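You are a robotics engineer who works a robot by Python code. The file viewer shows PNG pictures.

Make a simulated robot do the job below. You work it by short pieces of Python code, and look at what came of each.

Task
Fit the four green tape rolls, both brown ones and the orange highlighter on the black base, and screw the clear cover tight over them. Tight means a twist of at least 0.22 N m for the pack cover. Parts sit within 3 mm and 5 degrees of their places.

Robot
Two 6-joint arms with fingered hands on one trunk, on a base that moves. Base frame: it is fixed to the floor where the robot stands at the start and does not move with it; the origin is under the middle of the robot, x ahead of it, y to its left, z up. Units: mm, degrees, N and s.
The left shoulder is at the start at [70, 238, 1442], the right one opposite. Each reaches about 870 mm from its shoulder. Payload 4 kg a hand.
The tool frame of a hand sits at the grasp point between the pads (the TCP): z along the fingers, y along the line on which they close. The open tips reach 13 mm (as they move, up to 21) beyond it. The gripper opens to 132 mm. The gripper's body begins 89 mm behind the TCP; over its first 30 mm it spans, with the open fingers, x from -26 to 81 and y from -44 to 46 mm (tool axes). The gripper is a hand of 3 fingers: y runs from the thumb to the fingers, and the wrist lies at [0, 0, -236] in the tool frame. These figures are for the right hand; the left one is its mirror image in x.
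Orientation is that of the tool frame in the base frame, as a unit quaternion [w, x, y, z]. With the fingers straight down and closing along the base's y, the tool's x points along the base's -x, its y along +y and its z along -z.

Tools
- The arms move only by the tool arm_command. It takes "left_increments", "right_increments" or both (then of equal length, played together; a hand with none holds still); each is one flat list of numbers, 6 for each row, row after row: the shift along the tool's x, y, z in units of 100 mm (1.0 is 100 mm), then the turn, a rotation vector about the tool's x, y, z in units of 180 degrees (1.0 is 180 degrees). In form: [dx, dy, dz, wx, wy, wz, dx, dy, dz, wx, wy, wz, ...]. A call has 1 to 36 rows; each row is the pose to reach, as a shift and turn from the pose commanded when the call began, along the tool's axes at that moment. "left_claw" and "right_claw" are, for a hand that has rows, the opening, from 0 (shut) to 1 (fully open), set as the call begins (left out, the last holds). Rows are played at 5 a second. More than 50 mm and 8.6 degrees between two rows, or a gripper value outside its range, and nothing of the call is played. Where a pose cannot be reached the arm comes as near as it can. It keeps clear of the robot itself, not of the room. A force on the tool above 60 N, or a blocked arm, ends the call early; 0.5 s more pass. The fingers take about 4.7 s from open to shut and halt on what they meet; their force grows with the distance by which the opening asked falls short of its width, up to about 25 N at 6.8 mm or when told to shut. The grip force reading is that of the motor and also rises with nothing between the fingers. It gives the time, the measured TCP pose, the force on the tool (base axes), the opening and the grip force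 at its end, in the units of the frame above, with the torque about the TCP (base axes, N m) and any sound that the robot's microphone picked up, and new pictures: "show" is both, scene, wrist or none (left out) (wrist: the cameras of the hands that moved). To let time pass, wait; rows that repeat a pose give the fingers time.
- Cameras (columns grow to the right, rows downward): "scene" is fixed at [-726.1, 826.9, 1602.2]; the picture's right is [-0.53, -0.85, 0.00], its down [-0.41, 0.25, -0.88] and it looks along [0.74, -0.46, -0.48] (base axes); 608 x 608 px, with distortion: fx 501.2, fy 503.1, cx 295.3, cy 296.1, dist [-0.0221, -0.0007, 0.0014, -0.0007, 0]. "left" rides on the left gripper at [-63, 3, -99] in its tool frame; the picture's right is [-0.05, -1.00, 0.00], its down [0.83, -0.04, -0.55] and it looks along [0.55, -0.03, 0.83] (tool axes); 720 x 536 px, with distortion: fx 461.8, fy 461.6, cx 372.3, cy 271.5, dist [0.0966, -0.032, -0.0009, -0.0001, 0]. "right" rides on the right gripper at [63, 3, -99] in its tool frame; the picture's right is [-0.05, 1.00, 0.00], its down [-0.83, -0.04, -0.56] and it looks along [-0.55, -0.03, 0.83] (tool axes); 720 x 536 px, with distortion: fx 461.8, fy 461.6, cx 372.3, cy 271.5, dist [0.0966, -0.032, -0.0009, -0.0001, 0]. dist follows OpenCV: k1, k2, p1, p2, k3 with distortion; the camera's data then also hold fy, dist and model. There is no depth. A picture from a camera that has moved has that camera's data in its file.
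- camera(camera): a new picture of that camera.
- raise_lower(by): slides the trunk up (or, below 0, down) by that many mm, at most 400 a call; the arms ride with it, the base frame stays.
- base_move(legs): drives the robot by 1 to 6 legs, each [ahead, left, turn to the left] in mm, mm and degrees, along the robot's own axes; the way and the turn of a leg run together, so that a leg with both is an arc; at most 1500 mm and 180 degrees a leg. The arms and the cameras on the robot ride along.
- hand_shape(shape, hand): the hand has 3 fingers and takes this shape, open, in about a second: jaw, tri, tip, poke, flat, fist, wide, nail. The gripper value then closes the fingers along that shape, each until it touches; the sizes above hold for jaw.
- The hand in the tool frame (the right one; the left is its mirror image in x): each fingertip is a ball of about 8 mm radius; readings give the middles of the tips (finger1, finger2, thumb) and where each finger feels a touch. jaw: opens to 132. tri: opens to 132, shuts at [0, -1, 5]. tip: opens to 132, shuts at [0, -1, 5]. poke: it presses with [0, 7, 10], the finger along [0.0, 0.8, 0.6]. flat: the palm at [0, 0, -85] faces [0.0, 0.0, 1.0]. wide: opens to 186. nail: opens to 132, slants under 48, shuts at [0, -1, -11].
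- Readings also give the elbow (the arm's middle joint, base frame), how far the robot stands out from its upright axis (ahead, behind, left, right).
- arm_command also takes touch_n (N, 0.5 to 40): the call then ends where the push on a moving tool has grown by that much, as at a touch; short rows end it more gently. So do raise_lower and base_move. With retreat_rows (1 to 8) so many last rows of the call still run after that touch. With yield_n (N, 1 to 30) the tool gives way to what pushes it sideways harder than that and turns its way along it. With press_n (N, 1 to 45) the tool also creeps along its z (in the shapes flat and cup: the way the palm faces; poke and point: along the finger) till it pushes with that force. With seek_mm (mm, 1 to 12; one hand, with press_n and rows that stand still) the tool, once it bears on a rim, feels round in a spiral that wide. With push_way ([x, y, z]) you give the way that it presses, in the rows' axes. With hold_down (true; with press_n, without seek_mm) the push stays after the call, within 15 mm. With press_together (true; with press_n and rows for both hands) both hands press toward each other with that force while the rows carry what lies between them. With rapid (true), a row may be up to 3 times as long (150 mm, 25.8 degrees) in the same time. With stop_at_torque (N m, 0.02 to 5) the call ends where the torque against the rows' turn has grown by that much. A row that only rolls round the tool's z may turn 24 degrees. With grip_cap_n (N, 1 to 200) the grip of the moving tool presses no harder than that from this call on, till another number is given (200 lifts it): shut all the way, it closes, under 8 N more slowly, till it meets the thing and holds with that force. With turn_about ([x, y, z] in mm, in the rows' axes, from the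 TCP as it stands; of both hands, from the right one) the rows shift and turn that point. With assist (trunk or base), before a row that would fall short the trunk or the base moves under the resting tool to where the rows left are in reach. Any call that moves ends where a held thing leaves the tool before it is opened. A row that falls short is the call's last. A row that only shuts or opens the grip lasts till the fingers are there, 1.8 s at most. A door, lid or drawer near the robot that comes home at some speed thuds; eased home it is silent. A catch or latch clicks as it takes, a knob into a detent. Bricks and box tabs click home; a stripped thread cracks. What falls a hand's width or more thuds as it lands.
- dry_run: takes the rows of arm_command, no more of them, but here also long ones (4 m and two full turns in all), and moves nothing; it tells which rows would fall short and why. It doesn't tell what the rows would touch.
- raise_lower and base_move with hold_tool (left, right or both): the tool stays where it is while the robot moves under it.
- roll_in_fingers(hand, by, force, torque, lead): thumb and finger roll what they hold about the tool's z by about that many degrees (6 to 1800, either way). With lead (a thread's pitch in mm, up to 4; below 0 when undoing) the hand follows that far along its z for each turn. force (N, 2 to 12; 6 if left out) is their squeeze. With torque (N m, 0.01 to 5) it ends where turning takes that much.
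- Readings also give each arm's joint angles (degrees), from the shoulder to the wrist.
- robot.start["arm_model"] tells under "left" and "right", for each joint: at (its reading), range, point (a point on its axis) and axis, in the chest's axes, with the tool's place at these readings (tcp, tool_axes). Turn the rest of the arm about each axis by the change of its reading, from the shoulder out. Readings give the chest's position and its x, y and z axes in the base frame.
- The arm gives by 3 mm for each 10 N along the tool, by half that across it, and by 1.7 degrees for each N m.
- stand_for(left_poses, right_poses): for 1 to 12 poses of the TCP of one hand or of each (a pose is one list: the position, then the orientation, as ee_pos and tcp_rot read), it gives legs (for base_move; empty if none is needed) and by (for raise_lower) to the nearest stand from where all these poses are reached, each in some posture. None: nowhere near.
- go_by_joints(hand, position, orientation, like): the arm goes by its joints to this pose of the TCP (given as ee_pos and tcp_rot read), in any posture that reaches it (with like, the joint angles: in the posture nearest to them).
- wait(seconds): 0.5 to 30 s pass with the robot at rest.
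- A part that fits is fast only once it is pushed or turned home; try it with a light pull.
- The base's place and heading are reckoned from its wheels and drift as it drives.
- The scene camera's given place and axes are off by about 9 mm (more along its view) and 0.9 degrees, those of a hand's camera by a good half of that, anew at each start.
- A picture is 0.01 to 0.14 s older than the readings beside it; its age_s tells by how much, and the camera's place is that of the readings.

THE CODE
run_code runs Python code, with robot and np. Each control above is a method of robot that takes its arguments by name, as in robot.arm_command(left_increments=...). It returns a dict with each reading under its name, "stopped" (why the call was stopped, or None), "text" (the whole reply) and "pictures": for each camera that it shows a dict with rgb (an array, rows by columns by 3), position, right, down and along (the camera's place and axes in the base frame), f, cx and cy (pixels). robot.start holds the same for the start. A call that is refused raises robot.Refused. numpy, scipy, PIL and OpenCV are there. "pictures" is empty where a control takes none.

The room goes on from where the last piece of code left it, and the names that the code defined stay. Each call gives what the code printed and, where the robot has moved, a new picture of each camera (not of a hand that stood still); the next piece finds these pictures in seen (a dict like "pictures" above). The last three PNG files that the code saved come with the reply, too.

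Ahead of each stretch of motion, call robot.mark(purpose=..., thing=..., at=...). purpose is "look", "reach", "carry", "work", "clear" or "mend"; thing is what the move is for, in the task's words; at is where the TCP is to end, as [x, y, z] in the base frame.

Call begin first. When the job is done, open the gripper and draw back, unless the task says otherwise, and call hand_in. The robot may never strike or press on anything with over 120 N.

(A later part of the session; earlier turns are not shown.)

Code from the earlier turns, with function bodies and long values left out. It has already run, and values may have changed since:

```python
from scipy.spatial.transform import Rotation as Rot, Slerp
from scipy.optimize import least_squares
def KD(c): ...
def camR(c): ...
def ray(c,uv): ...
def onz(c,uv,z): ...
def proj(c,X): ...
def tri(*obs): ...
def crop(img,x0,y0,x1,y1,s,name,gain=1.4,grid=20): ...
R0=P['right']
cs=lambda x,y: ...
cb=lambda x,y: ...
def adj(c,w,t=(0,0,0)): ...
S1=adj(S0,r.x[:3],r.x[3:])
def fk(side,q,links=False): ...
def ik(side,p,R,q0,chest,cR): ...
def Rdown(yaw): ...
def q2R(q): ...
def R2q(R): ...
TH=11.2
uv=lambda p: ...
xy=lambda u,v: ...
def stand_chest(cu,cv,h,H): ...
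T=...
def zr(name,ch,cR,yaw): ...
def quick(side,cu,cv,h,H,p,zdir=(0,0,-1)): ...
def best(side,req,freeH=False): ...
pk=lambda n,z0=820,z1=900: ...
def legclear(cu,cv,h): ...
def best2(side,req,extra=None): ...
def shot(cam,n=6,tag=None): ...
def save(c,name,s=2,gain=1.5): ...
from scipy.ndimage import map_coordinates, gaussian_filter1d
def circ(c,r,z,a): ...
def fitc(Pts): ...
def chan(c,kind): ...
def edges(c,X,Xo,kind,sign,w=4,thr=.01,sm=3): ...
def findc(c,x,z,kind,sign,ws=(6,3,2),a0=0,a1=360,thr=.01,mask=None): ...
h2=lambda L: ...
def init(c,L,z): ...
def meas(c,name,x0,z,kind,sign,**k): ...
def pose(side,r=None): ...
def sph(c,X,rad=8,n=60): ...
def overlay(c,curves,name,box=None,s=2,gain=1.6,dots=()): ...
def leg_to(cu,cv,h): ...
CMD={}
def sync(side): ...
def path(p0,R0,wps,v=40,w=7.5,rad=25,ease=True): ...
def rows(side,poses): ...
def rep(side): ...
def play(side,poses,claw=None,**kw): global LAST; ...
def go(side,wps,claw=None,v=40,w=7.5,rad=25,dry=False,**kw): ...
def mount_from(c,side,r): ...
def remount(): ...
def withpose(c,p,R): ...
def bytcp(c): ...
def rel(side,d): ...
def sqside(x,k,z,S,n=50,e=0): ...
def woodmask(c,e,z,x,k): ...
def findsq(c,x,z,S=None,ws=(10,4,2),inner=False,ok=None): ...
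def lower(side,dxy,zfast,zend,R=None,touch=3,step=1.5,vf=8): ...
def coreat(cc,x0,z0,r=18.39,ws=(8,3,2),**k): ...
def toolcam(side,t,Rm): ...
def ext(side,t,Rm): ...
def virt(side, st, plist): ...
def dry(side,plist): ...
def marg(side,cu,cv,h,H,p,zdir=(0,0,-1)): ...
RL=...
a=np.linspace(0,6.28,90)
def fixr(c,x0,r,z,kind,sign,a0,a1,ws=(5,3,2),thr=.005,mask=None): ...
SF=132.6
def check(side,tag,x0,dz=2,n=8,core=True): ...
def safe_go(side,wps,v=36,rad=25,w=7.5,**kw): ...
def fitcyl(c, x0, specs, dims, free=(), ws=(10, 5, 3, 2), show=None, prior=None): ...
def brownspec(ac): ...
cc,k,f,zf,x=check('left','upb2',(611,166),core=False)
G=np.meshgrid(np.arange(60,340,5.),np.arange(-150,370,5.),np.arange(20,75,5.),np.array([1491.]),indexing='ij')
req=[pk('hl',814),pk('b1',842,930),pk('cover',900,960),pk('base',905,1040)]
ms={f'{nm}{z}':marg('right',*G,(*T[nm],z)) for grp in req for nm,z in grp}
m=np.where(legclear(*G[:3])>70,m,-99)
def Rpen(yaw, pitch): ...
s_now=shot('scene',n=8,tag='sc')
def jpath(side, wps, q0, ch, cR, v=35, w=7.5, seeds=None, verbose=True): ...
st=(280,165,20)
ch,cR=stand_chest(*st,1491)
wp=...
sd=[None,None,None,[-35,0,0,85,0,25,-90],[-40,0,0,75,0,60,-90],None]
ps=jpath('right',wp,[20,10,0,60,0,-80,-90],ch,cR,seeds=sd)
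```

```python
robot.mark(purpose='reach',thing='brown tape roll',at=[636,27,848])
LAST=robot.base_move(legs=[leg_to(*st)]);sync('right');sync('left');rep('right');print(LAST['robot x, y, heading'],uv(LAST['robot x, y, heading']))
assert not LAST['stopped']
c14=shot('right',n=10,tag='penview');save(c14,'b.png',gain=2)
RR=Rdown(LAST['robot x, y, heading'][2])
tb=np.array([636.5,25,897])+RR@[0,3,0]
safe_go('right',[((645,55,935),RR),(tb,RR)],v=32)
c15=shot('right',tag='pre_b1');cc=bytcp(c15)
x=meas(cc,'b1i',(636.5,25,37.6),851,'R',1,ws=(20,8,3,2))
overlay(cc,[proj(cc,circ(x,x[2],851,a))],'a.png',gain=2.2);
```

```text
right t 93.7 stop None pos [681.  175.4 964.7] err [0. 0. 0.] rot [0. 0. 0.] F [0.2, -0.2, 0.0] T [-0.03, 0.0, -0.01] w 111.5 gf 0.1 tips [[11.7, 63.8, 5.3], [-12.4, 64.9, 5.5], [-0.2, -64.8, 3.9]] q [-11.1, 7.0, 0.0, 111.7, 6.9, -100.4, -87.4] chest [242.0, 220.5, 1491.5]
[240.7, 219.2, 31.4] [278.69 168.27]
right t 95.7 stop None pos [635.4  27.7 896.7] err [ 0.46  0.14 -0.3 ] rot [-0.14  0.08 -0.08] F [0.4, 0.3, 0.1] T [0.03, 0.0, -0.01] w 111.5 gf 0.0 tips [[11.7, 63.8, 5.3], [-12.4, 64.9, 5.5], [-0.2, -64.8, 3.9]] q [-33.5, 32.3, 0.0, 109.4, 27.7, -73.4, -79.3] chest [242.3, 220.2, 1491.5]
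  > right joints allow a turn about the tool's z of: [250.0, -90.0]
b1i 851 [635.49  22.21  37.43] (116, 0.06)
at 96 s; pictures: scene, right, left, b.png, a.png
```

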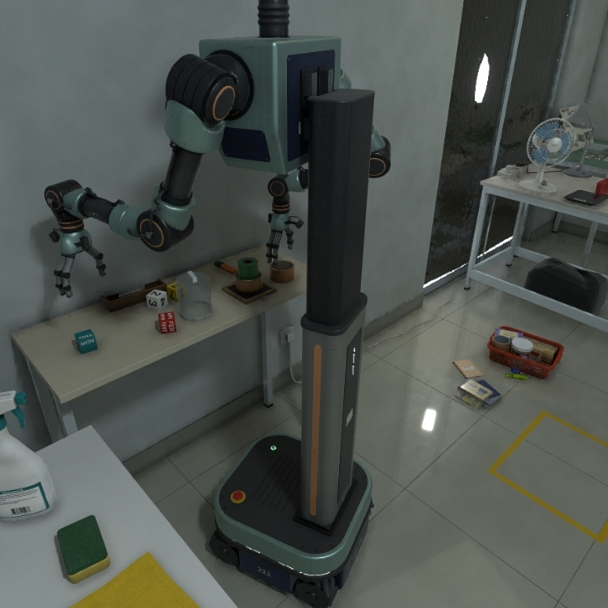

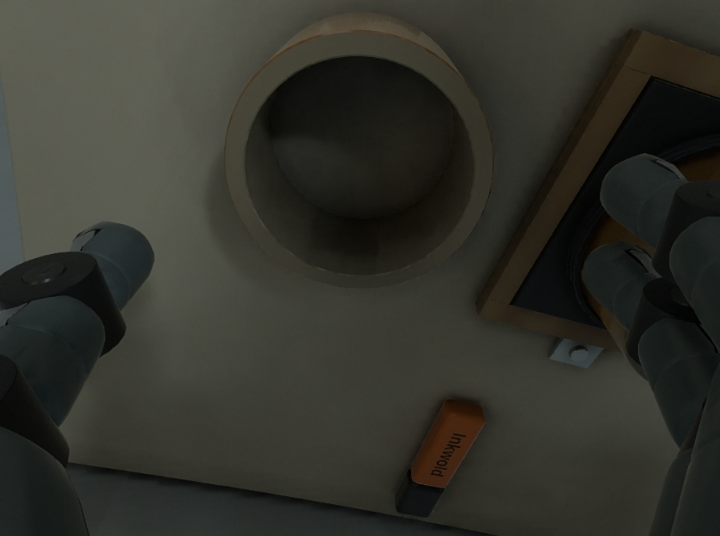

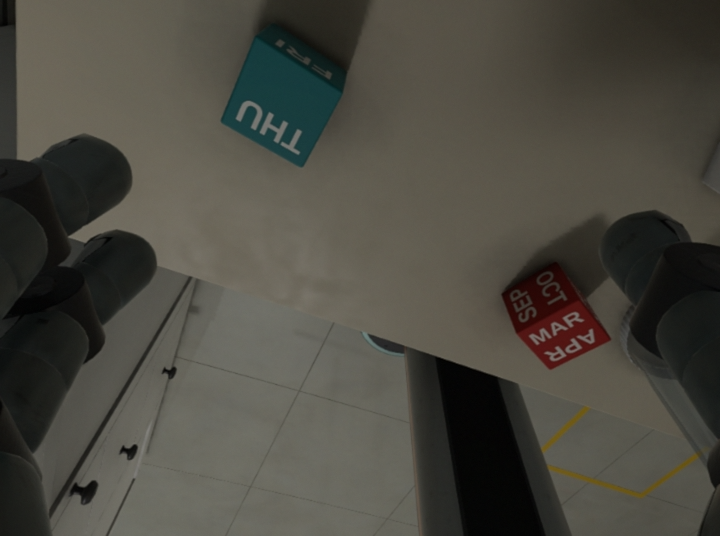

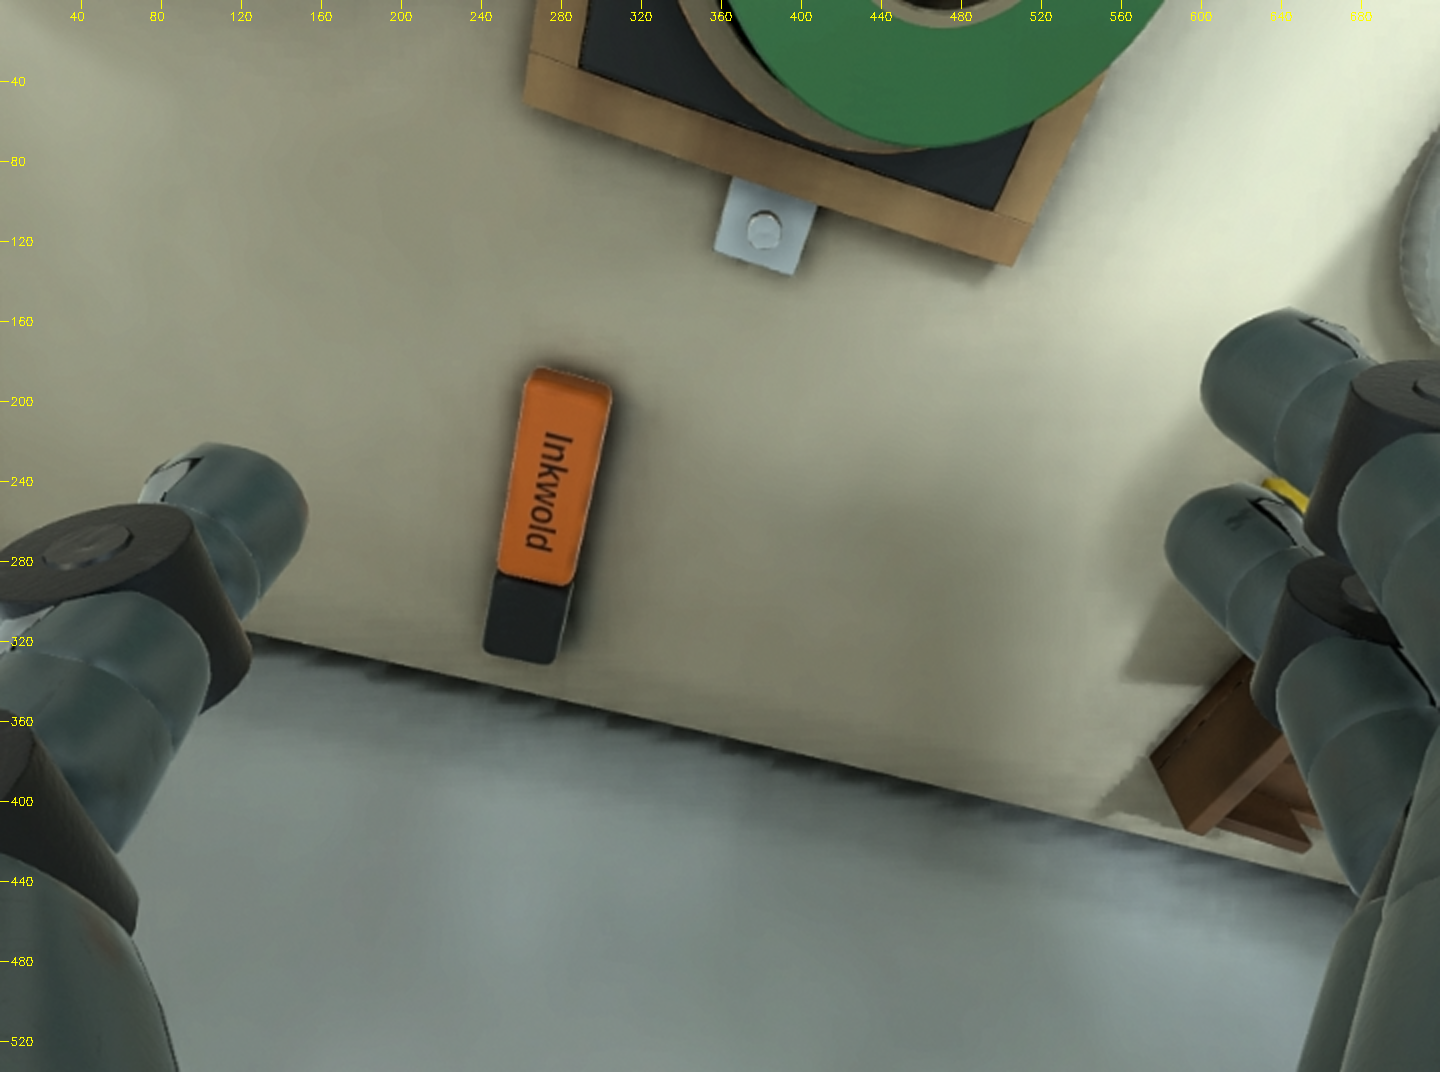

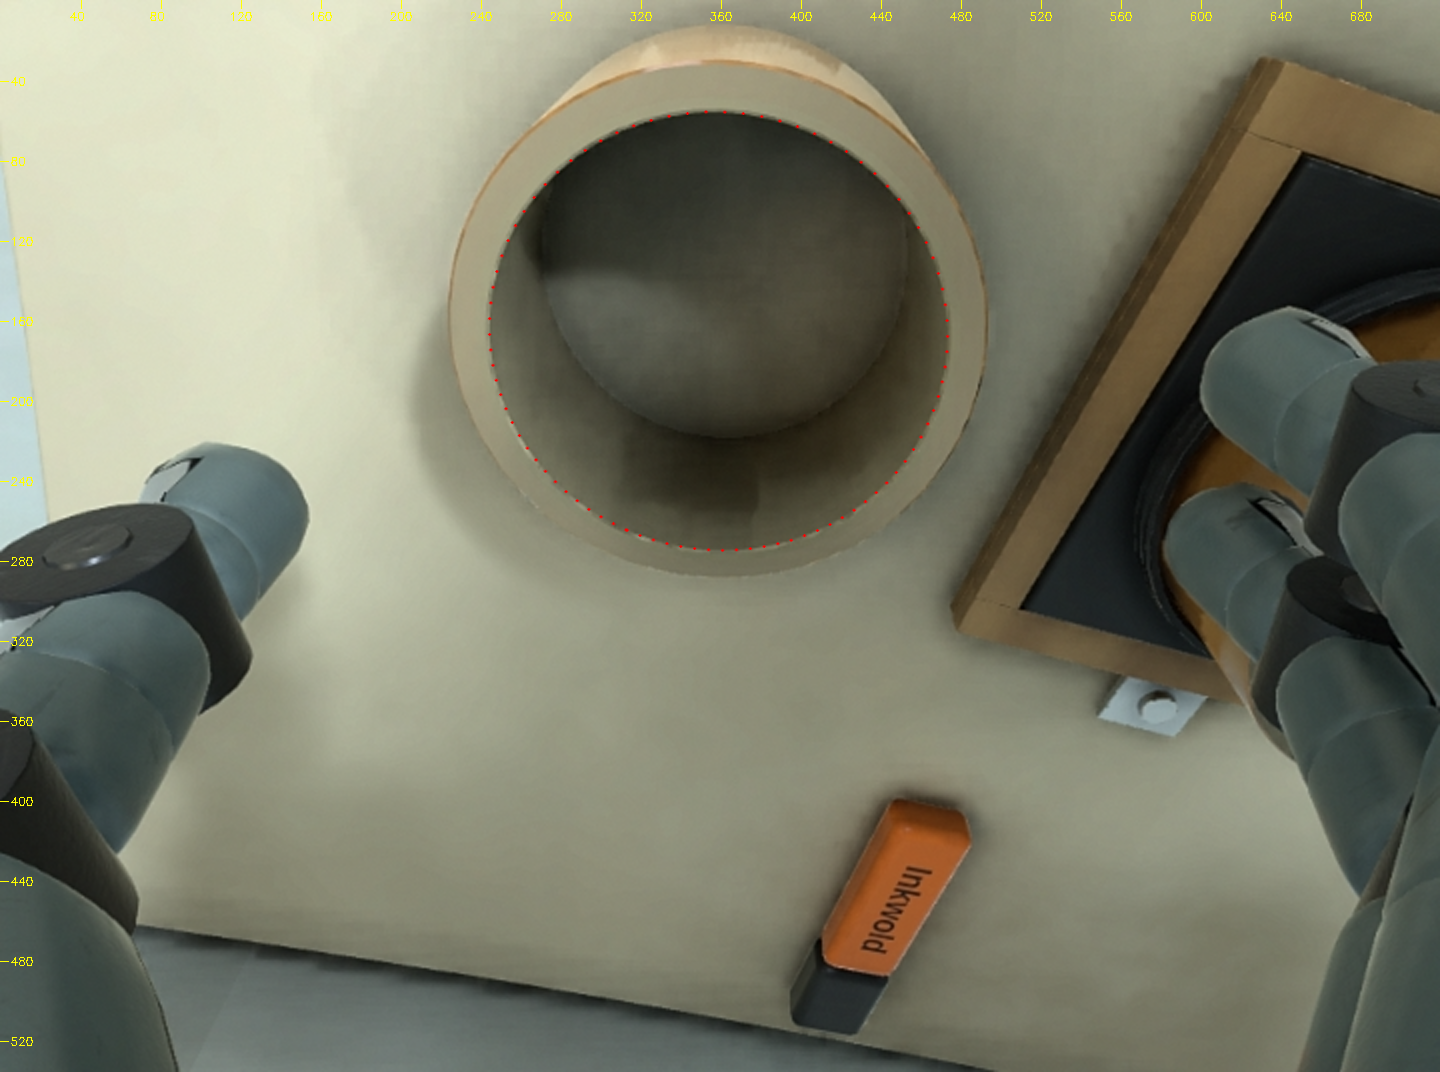

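```python
f,zf,_,_=findsq(bytcp(c14),(610,167,10.8,SF),812,S=SF,ws=(14,6,3,2))
go('right',[(rel('right',(-1.7,-2.5,-25)),RR),(rel('right',(-1.7,-2.5,-48.7)),RR)],v=20,rad=8)
play('right',[CMD['right']],claw=0,grip_cap_n=12)
assert 76<LAST['right_grip_width']<90
robot.mark(purpose='carry',thing='brown tape roll',at=[608,170,908])
p=CMD['right'][0];t=np.r_[f[:2],968]+RR@[0,3.5,0]
safe_go('right',[((p[0],p[1],900),RR),((p[0]-5,p[1]+30,975),RR),((t[0],t[1]-15,975),RR),(t,RR)],v=32,rad=20)
cc,k,f,zf,x=check('right','hovb1',f[:2],core=False);p=pose('right')[0]
xb,db,Rb_=fitcyl(cc,np.r_[p+RR@[0,-3.5,0]+[0,0,3],0,0],brownspec(211.4),dict(ro=43.6,ri=37.22,h=45.95),show='a.png',ws=(14,8,4,2))
k=coreat(cc,f[:2],912)
```

```text
frame [608.76 167.61  10.81 132.6 ] z 812.0 [41 17  0  7] 0.1
right t 97.6 stop None pos [634.   25.4 846.9] err [ 0.76  0.34 -1.4 ] rot [-0.14  0.08 -0.08] F [0.0, -0.1, -1.3] T [-0.01, 0.0, -0.01] w 111.5 gf 0.0 tips [[11.7, 63.8, 5.3], [-12.4, 64.9, 5.5], [-0.2, -64.8, 3.9]] q [-29.9, 26.0, 0.0, 99.0, 24.0, -68.3, -85.8] chest [242.2, 220.2, 1491.5]
  > right joints allow a turn about the tool's z of: [250.0, -80.0]
right t 99.7 stop None pos [633.9  25.7 847. ] err [ 0.66  0.64 -1.3 ] rot [-0.14  0.08 -0.08] F [-0.9, -0.6, 0.0] T [0.01, -0.03, 0.01] w 78.8 gf 11.7 tips [[11.4, 45.2, 4.9], [-11.8, 47.4, 5.0], [0.4, -52.9, 4.5]] q [-29.9, 26.0, 0.0, 99.0, 24.1, -68.3, -85.8] chest [242.2, 220.3, 1491.5]
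  > left_mean force: [0.13, 0.0, -0.14]
  > right_mean force: [0.0, 0.09, -0.02]
  > right_touch: [[10.3, 40.4, 4.6], [-11.3, 40.6, 4.5], [-0.2, -47.3, 3.5]]
  > right joints allow a turn about the tool's z of: [250.0, -80.0]
right t 102.3 stop None pos [607.4 173.2 967.4] err [ 0.46  2.6  -0.6 ] rot [-0.11 -0.03 -0.08] F [-0.2, -1.3, -0.2] T [-0.07, 0.0, -0.02] w 78.0 gf 12.7 tips [[11.4, 45.2, 4.9], [-12.2, 45.9, 5.0], [0.4, -52.9, 4.5]] q [-23.0, -2.4, 0.0, 122.0, -2.4, -99.0, -91.4] chest [242.1, 220.8, 1491.5]
  > right_touch: [[10.4, 39.5, 5.2], [-11.6, 41.5, 5.2], [0.4, -46.9, 3.6]]
  > right joints allow a turn about the tool's z of: [260.0, -80.0]
frame [609.6  168.3   10.93 132.6 ] z 810.6 [ 8 42  0 22] 0.1
neck 822.058718263965 [609.46 168.23  48.84] (55, 0.11)
cyl top [608.91 169.47 970.55] tilt [-0.25  0.3 ] {'ro': 43.6, 'ri': 37.22, 'h': 45.95} bottom [608.67 169.27 924.6 ] [49, 80, 40, 28, 9, 11] 0.031
core [608.66 168.04] z 911.6 (120, 0.03)
at 102 s; pictures: scene, right, a.png
```

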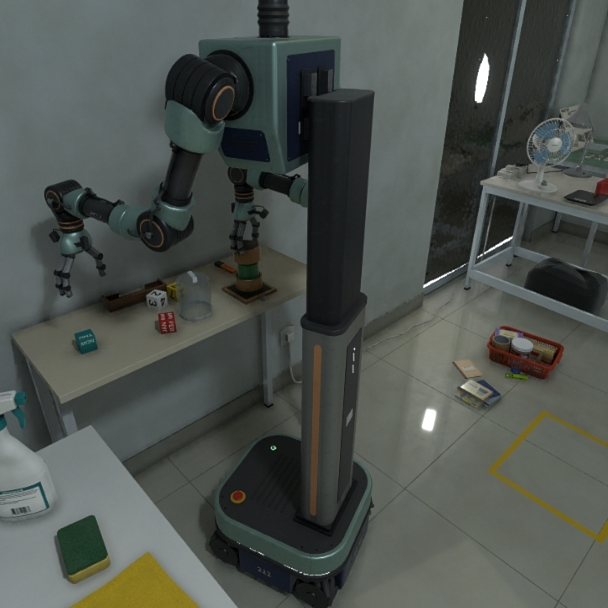

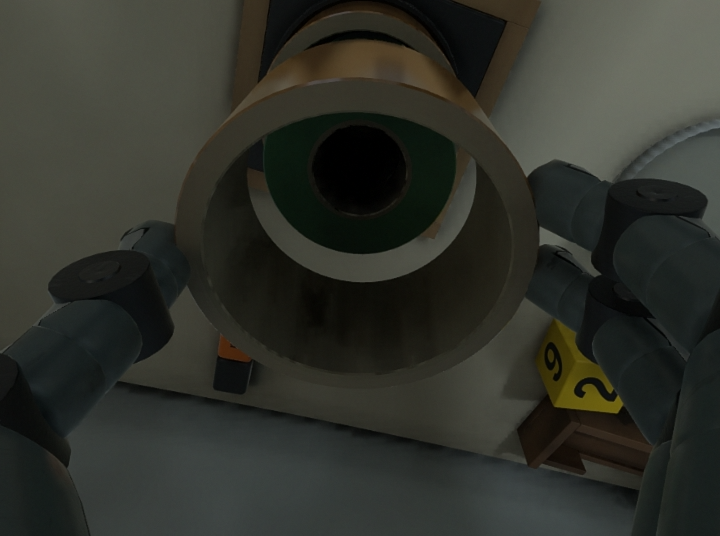

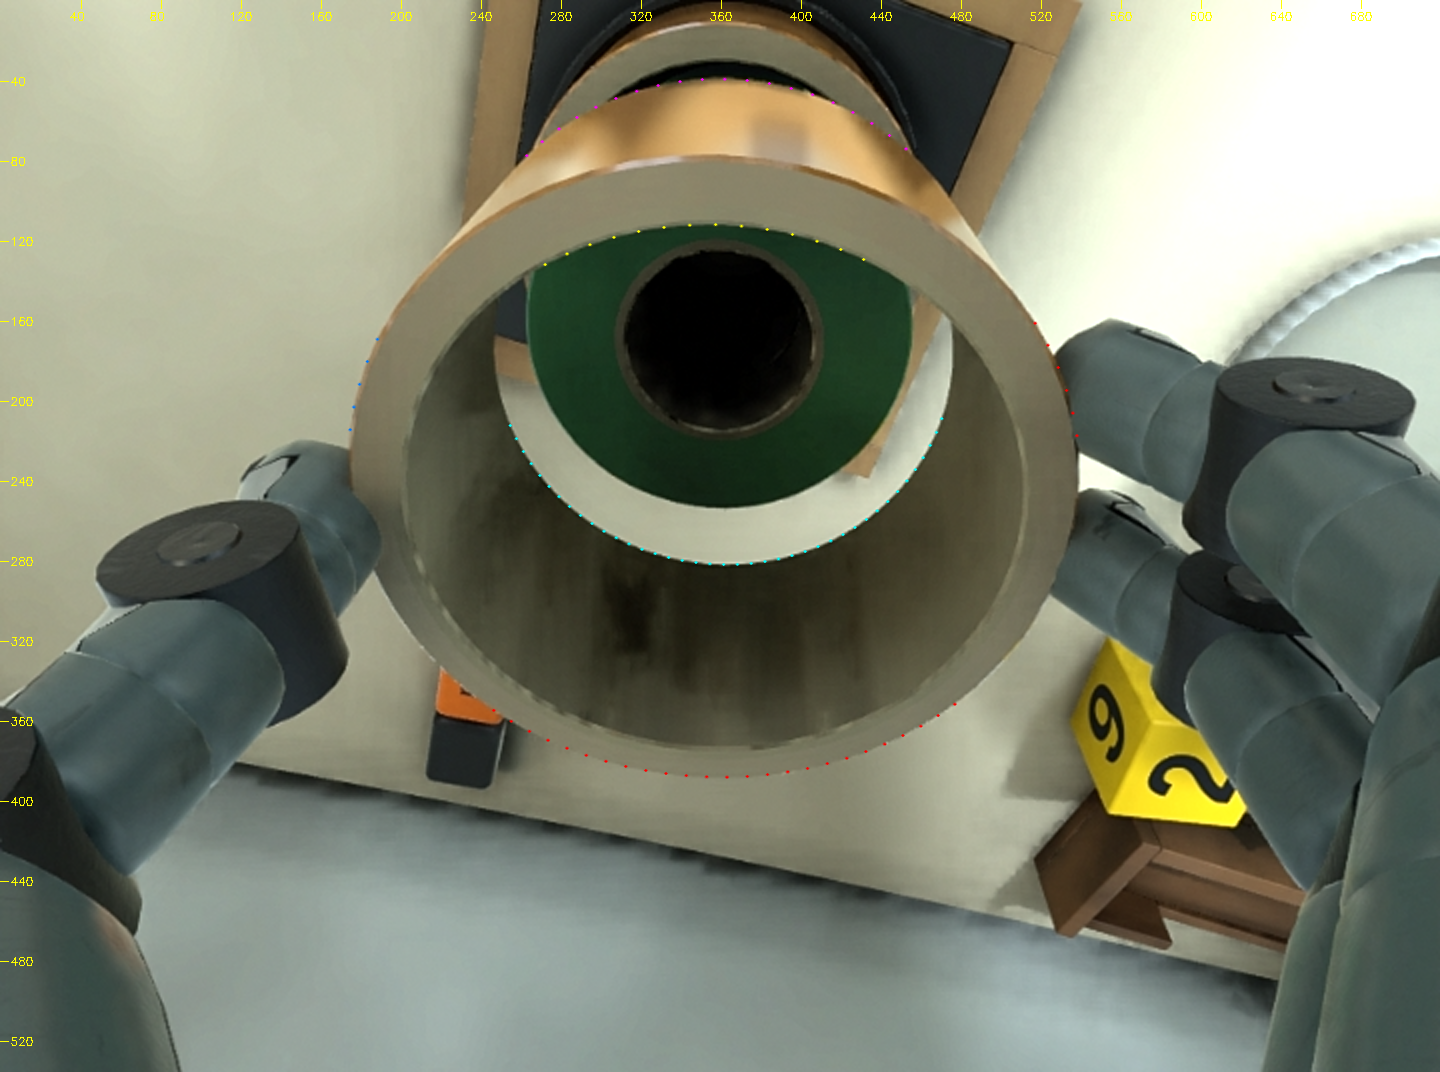

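```python
fixr(cc,(609.6,167),37.25,zf+51.5,'R',1,180,243)
p,R=pose('right');b_in=R.T@(np.array([608.8,169.4,970.55])-p);print(b_in)
safe_go('right',[(rel('right',(.5,-1.5,-7)),RR),(rel('right',(.5,-1.5,-52)),RR)],v=6,rad=2,touch_n=3)
cc,k,f,zf,x=check('right','midb1',(609.5,168),core=False);p,R=pose('right');print('brown',p+R@b_in);coreat(cc,(608.7,168),911.6);
```

```text
fix 37.25 862.058718263965 [608.3  167.19] 80 0.08
[ 0.78 -3.98 -3.14]
right t 105.0 stop None pos [607.9 171.2 916.1] err [0.46 2.1  0.1 ] rot [-0.11 -0.03 -0.08] F [-0.7, -0.2, 0.5] T [0.03, 0.03, 0.0] w 78.0 gf 12.2 tips [[11.4, 45.2, 4.9], [-12.2, 45.9, 5.0], [0.4, -52.9, 4.5]] q [-23.1, -1.3, 0.0, 112.6, -1.2, -89.5, -90.5] chest [242.0, 221.0, 1491.5]
  > right_touch: [[10.3, 39.2, 5.5], [-10.8, 40.8, 4.7], [-0.1, -46.9, 3.1]]
  > right joints allow a turn about the tool's z of: [260.0, -80.0]
frame [616.   170.23  10.93 132.6 ] z 811.8 [ 1 19  0 21] 0.03
neck 823.2674713144672 [614.12 170.44  48.03] (84, 0.22)
brown [609.3  167.4  919.25]
core [609.15 168.75] z 912.4 (120, 0.02)
at 105 s; pictures: scene, right
```

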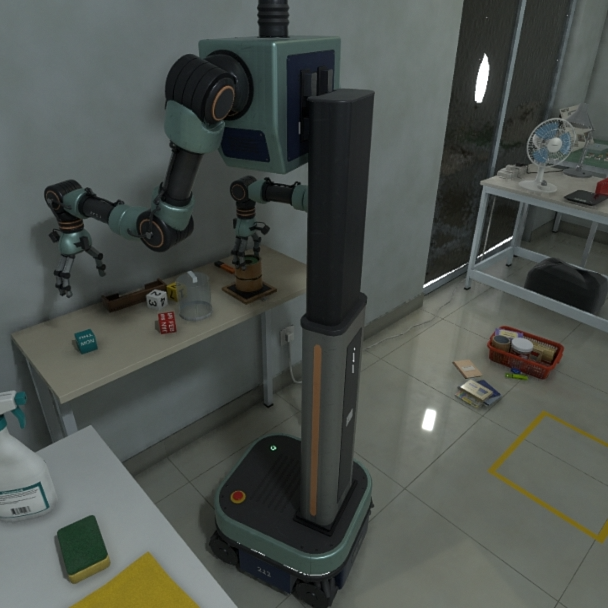

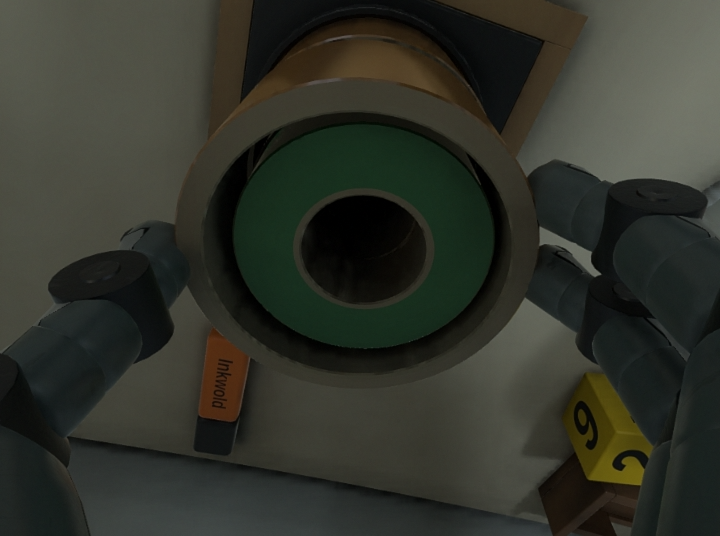

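```python
r=lower('right',np.array([.2,.8]),911,902,vf=3)
c16=shot('right',tag='setb1');cc=bytcp(c16);p,R=pose('right');print('brown',p+R@b_in);coreat(cc,(609,168.5),912)
f,zf,_,_=findsq(cc,(609.6,168.6,10.9,SF),811.3,S=SF,ws=(5,3,2))
crop(c14['rgb'],220,170,330,345,7,'a.png',2.6)
crop(c15['rgb'],380,385,505,530,8,'b.png',2.6)
```

```text
right t 106.7 stop stopped in row 6 (right hand): the force on the tool changed by as much as was asked; the commanded pose now lies on the row's line, as far along as the tool got pos [607.3 171.9 908.8] err [-0.34  2.    6.8 ] rot [-0.14  0.08 -0.08] F [-0.5, -0.2, -0.4] T [0.03, -0.02, 0.0] w 78.0 gf 12.3 tips [[11.4, 45.2, 4.9], [-12.2, 45.9, 5.0], [0.4, -52.9, 4.5]] q [-22.8, -1.5, 0.0, 111.2, -1.5, -88.4, -90.6] chest [241.2, 220.8, 1491.7]
  > right_touch: [[9.7, 39.3, 4.9], [-11.1, 40.9, 5.0], [0.3, -46.6, 2.5]]
  > right joints allow a turn about the tool's z of: [260.0, -80.0]
  > stopped in row 6 (right hand): the force on the tool changed by as much as was asked; the commanded pose now lies on the row's line, as far along as the tool got
brown [608.71 168.1  911.95]
core [608.52 168.1 ] z 911.5 (120, 0.02)
frame [609.27 168.14  10.99 132.6 ] z 811.3 [ 1 21  5 22] 0.08
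at 107 s; pictures: scene, right, a.png, b.png
```

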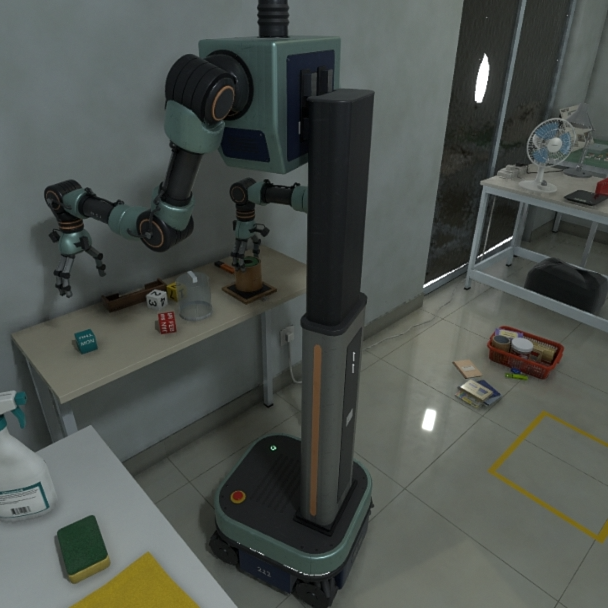

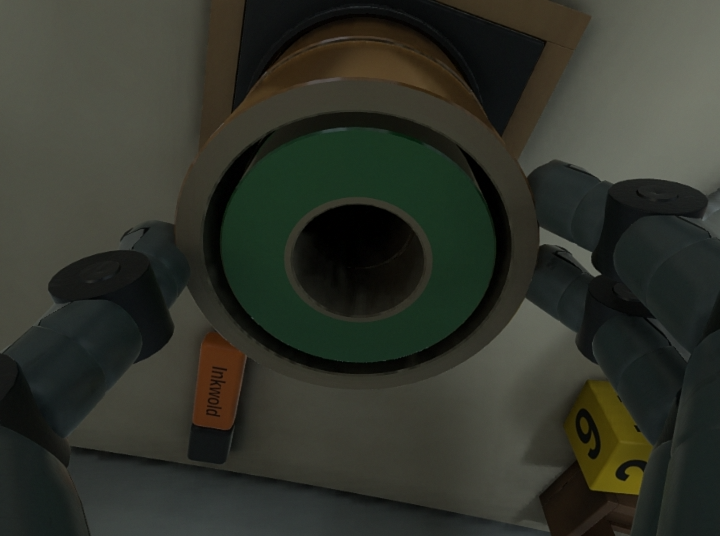

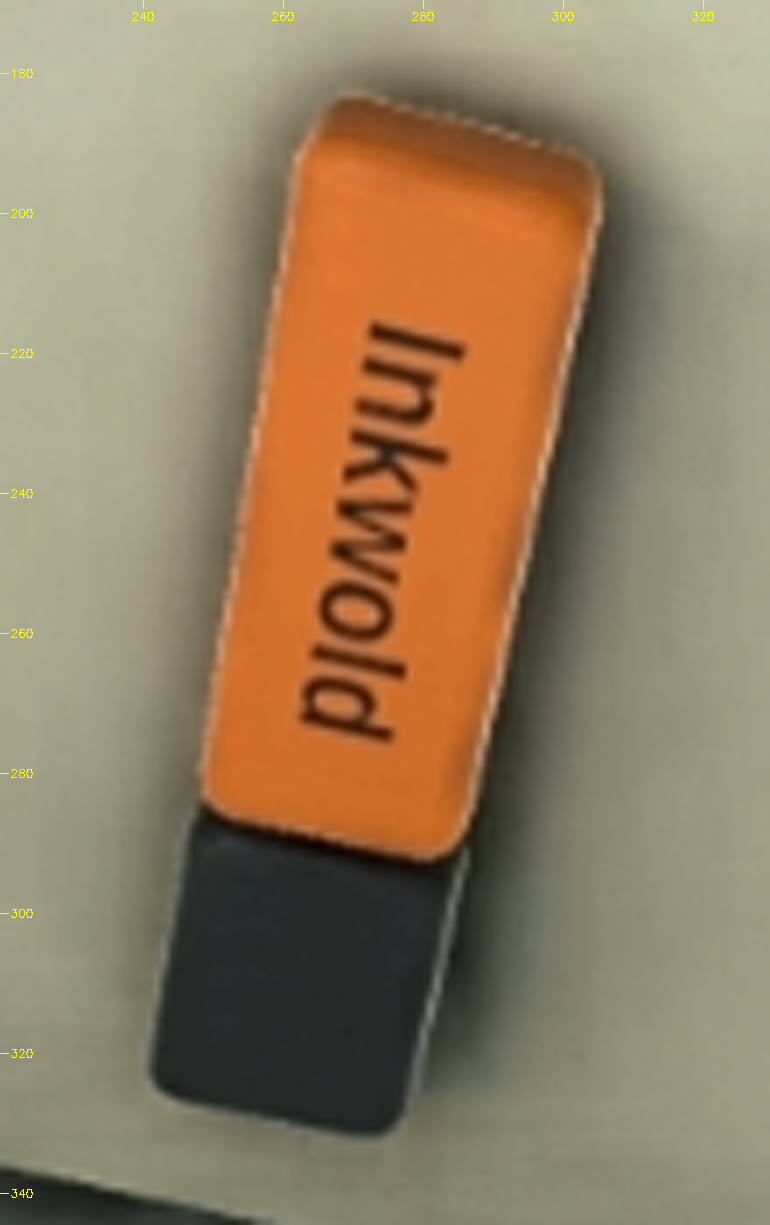

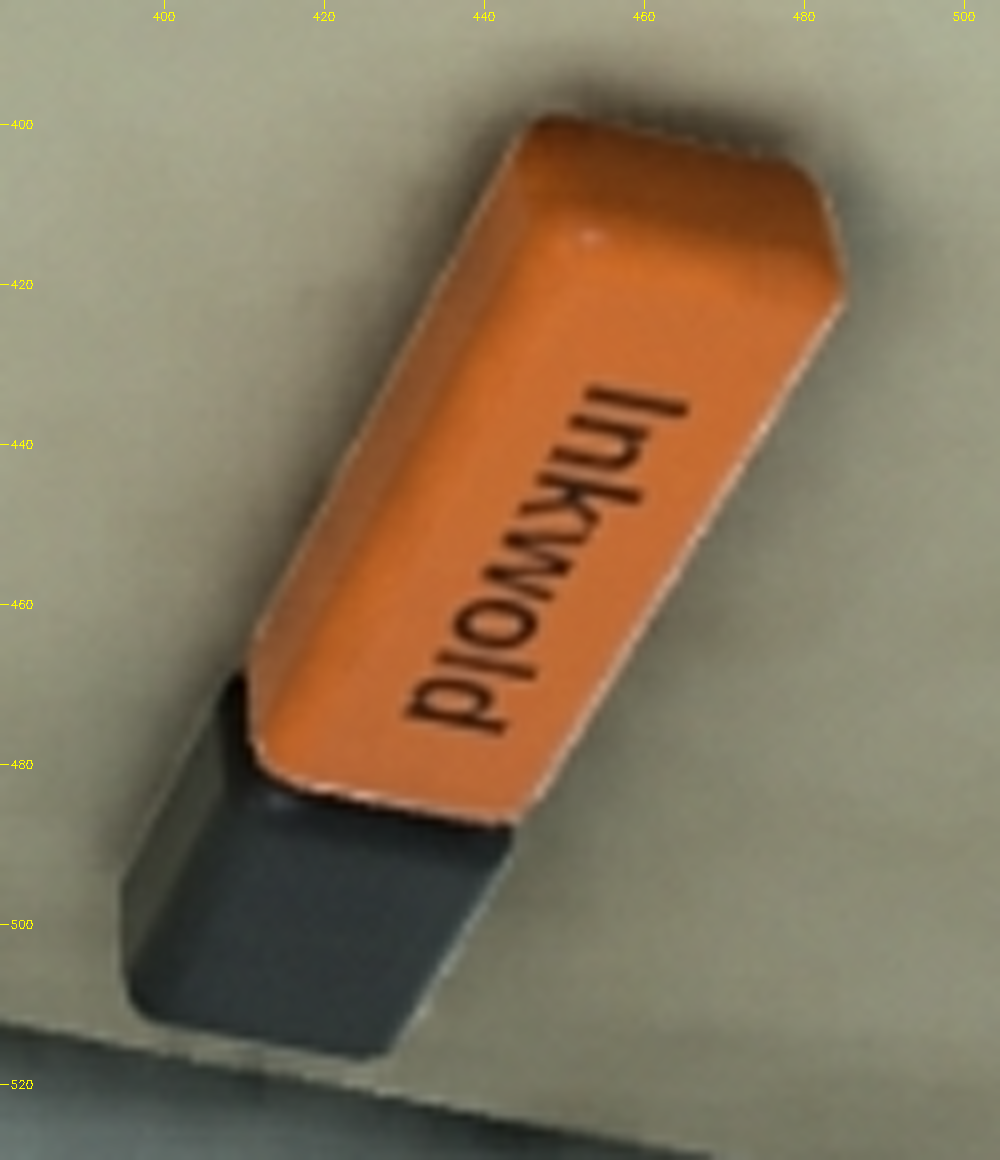

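```python
from scipy.spatial import ConvexHull
import itertools
SG=np.array(list(itertools.product((-1,1),repeat=3)),float)
def boxsil(c,ctr,R,half,rr,n=160):
    q=np.vstack([sph(c,ctr+R@(s*(half-rr)),rr,40) for s in SG]);h=q[ConvexHull(q).vertices];h=np.vstack([h,h[:1]])
    s=np.r_[0,np.cumsum(np.linalg.norm(np.diff(h,axis=0),axis=1))];t=np.linspace(0,s[-1],n,endpoint=False)
    return np.c_[np.interp(t,s,h[:,0]),np.interp(t,s,h[:,1])]
def raybox(c,e,ctr,R,half,rr):
    o=R.T@(c['position']-ctr);d=ray(c,e)@R;lo=np.zeros(len(e));hi=np.full(len(e),900.)
    g=lambda t:np.linalg.norm(np.maximum(np.abs(o+d*t[:,None])-(half-rr),0),axis=1)
    for i in range(55):
        m1=lo+(hi-lo)*.382;m2=lo+(hi-lo)*.618;k=g(m1)<g(m2);hi=np.where(k,m2,hi);lo=np.where(k,lo,m1)
    return g(lo)-rr
def edges2(c,p,I,sign,w,thr):
    t=np.roll(p,-1,0)-np.roll(p,1,0);t/=np.linalg.norm(t,axis=1)[:,None];n=np.c_[-t[:,1],t[:,0]];n*=np.sign(((p-p.mean(0))*n).sum(1))[:,None]
    s=np.arange(-w,w+.01,.125);Q=p[:,None]+n[:,None]*s[None,:,None]
    g=gaussian_filter1d(map_coordinates(I,[Q[...,1],Q[...,0]],order=1,mode='nearest'),6,axis=1,order=1)*8*sign
    i=g.argmax(1);ok=(i>1)&(i<len(s)-2)&(g.max(1)>thr)&(p[:,0]>w)&(p[:,0]<I.shape[1]-w)&(p[:,1]>w)&(p[:,1]<I.shape[0]-w)
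    return (p+n*s[i][:,None])[ok]
orange=lambda c:(c['rgb'][...,0]-c['rgb'][...,2])/60.
def penparts(x):
    R=Rot.from_euler('z',x[3],degrees=True).as_matrix();Lb,W,H,rr,Lc=x[4:9]
    return [(x[:3]+R@[Lb/2,0,0],R,np.array([Lb,W,H])/2,rr),(x[:3]+R@[Lb+Lc/2,0,0],R,np.array([Lc,W,H])/2,rr)]
xp=np.array([747,150,810,13.4,75,24,14,3,30.]);cams=[bytcp(c14),bytcp(c15)]
for w in (10,5,3,2):
    Es=[]
    for c in cams:
        B,C=penparts(xp)
        Es.append((c,0,edges2(c,boxsil(c,*B),orange(c),-1,w,.05)))
        e=edges2(c,boxsil(c,*C),chan(c,'L'),1,w,.03);e=e[(onz(c,e,xp[2])-xp[:3])@B[1][:,0]>xp[4]+10];Es.append((c,1,e))
    r=least_squares(lambda x:np.concatenate([raybox(c,e,*penparts(x)[k]) for c,k,e in Es]+[[(x[7]-3)*(3 if w>4 else .01)]]),xp,loss='cauchy',f_scale=.2 if w<5 else .8,diff_step=1e-5);xp=r.x;print(xp,np.median(np.abs(r.fun)))
B,C=penparts(xp);far=xp[:3]+B[1]@[xp[4]+xp[8],0,0];print('far end',far,uv(far),'table back edge',uv(onz(cams[0],h2([(300,642),(900,781)]),803.3)))
overlay(cams[1],[boxsil(cams[1],*B),boxsil(cams[1],*C)],'a.png',(380,385,505,530),6,2.6);
```

```text
[750.09 152.85 808.14  12.59  71.49  24.63  13.3    3.41  36.65] 0.1359428519724375
[750.14 152.85 808.11  12.61  71.45  24.62  13.3    3.36  36.62] 0.1396224293265309
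[749.85 152.84 807.96  12.52  71.99  24.67  13.92   3.97  36.58] 0.10502336487030606
[749.94 152.84 808.03  12.54  71.84  24.68  13.74   3.85  36.59] 0.08426721313362107
far end [855.78 176.39 808.03] [873.74   6.81] table back edge [[896.1  -68.03]
 [900.35 165.57]]
at 107 s; pictures: a.png
```

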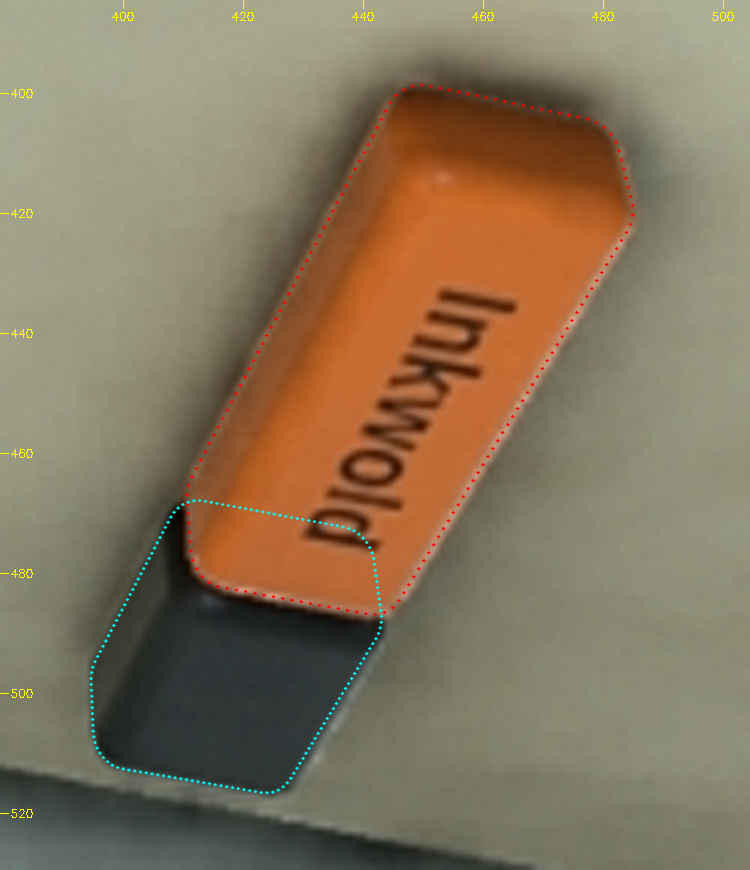

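```python
robot.mark(purpose='clear',thing='brown tape roll',at=[607,171,945])
play('right',[CMD['right']],claw=98/132)
go('right',[(rel('right',(0,0,36)),RR)],v=25)
cc,k,f,zf,x=check('right','upb1',(609.3,168.2),core=False);hole=coreat(cc,(608.5,168),911.6)
meas(cc,'btop',(608.7,168,37.4),hole[2],'R',1,ws=(4,2))
PY=12.6;PT=2.5;RP=Rpen(PY,PT);ax=np.array([np.cos(np.radians(PY)),np.sin(np.radians(PY)),0])
gp=np.array([854,176,0])-20*ax
robot.mark(purpose='reach',thing='orange highlighter',at=[gp[0],gp[1],817])
safe_go('right',[((740,166,935),Rpen(20,2)),(gp-3*ax+[0,0,875],RP),(gp-3*ax+[0,0,848],RP)],v=30,claw=48/132)
c17=shot('right',n=8,tag='pre_pen');save(c17,'a.png',gain=2.4)
s_now=shot('scene',n=8,tag='sc');crop(s_now['rgb'],150,130,330,310,6,'b.png',1.8)
```

```text
right t 108.1 stop None pos [607.1 171.9 908.8] err [-0.54  2.    1.  ] rot [-0.11 -0.03 -0.08] F [-0.1, 0.9, 0.1] T [0.0, 0.01, 0.0] w 96.9 gf 0.1 tips [[12.8, 55.9, 4.0], [-11.0, 57.4, 5.5], [-0.1, -58.5, 4.1]] q [-22.8, -1.6, 0.0, 111.2, -1.5, -88.4, -90.6] chest [241.0, 220.7, 1491.7]
  > left_mean force: [0.01, -0.04, -0.07]
  > right_mean force: [0.22, 0.23, 0.03]
  > right joints allow a turn about the tool's z of: [260.0, -80.0]
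right t 109.3 stop None pos [607.8 171.  945.2] err [0.16 1.1  1.4 ] rot [-0.11 -0.03 -0.08] F [0.4, -0.3, 1.1] T [-0.02, -0.01, 0.01] w 96.9 gf 0.0 tips [[12.8, 55.9, 4.0], [-11.0, 57.4, 5.5], [-0.1, -58.5, 4.1]] q [-23.2, -1.7, 0.0, 118.0, -1.7, -94.8, -90.9] chest [241.1, 220.7, 1491.7]
  > right joints allow a turn about the tool's z of: [260.0, -80.0]
frame [619.76 169.56  11.   132.6 ] z 811.4 [ 1 18  0 30] 0.06
neck 822.9084403049586 [620.61 167.15  48.25] (72, 0.29)
core [608.48 167.35] z 912.3 (120, 0.02)
btop 912.3493333085108 [608.98 167.43  37.38] (120, 0.06)
right t 111.9 stop None pos [831.4 172.  848.1] err [-0.15  1.02  0.1 ] rot [-0.17  0.06  0.03] F [-0.4, 0.3, 0.2] T [0.01, 0.0, 0.02] w 48.2 gf 0.1 tips [[12.0, 31.6, 5.6], [-11.8, 32.4, 4.9], [0.4, -33.2, 3.3]] q [13.9, 12.2, 0.0, 60.7, 11.7, -72.7, -77.3] chest [242.3, 220.4, 1490.5]
  > right joints allow a turn about the tool's z of: [250.0, -90.0]
at 112 s; pictures: scene, right, a.png, b.png
```

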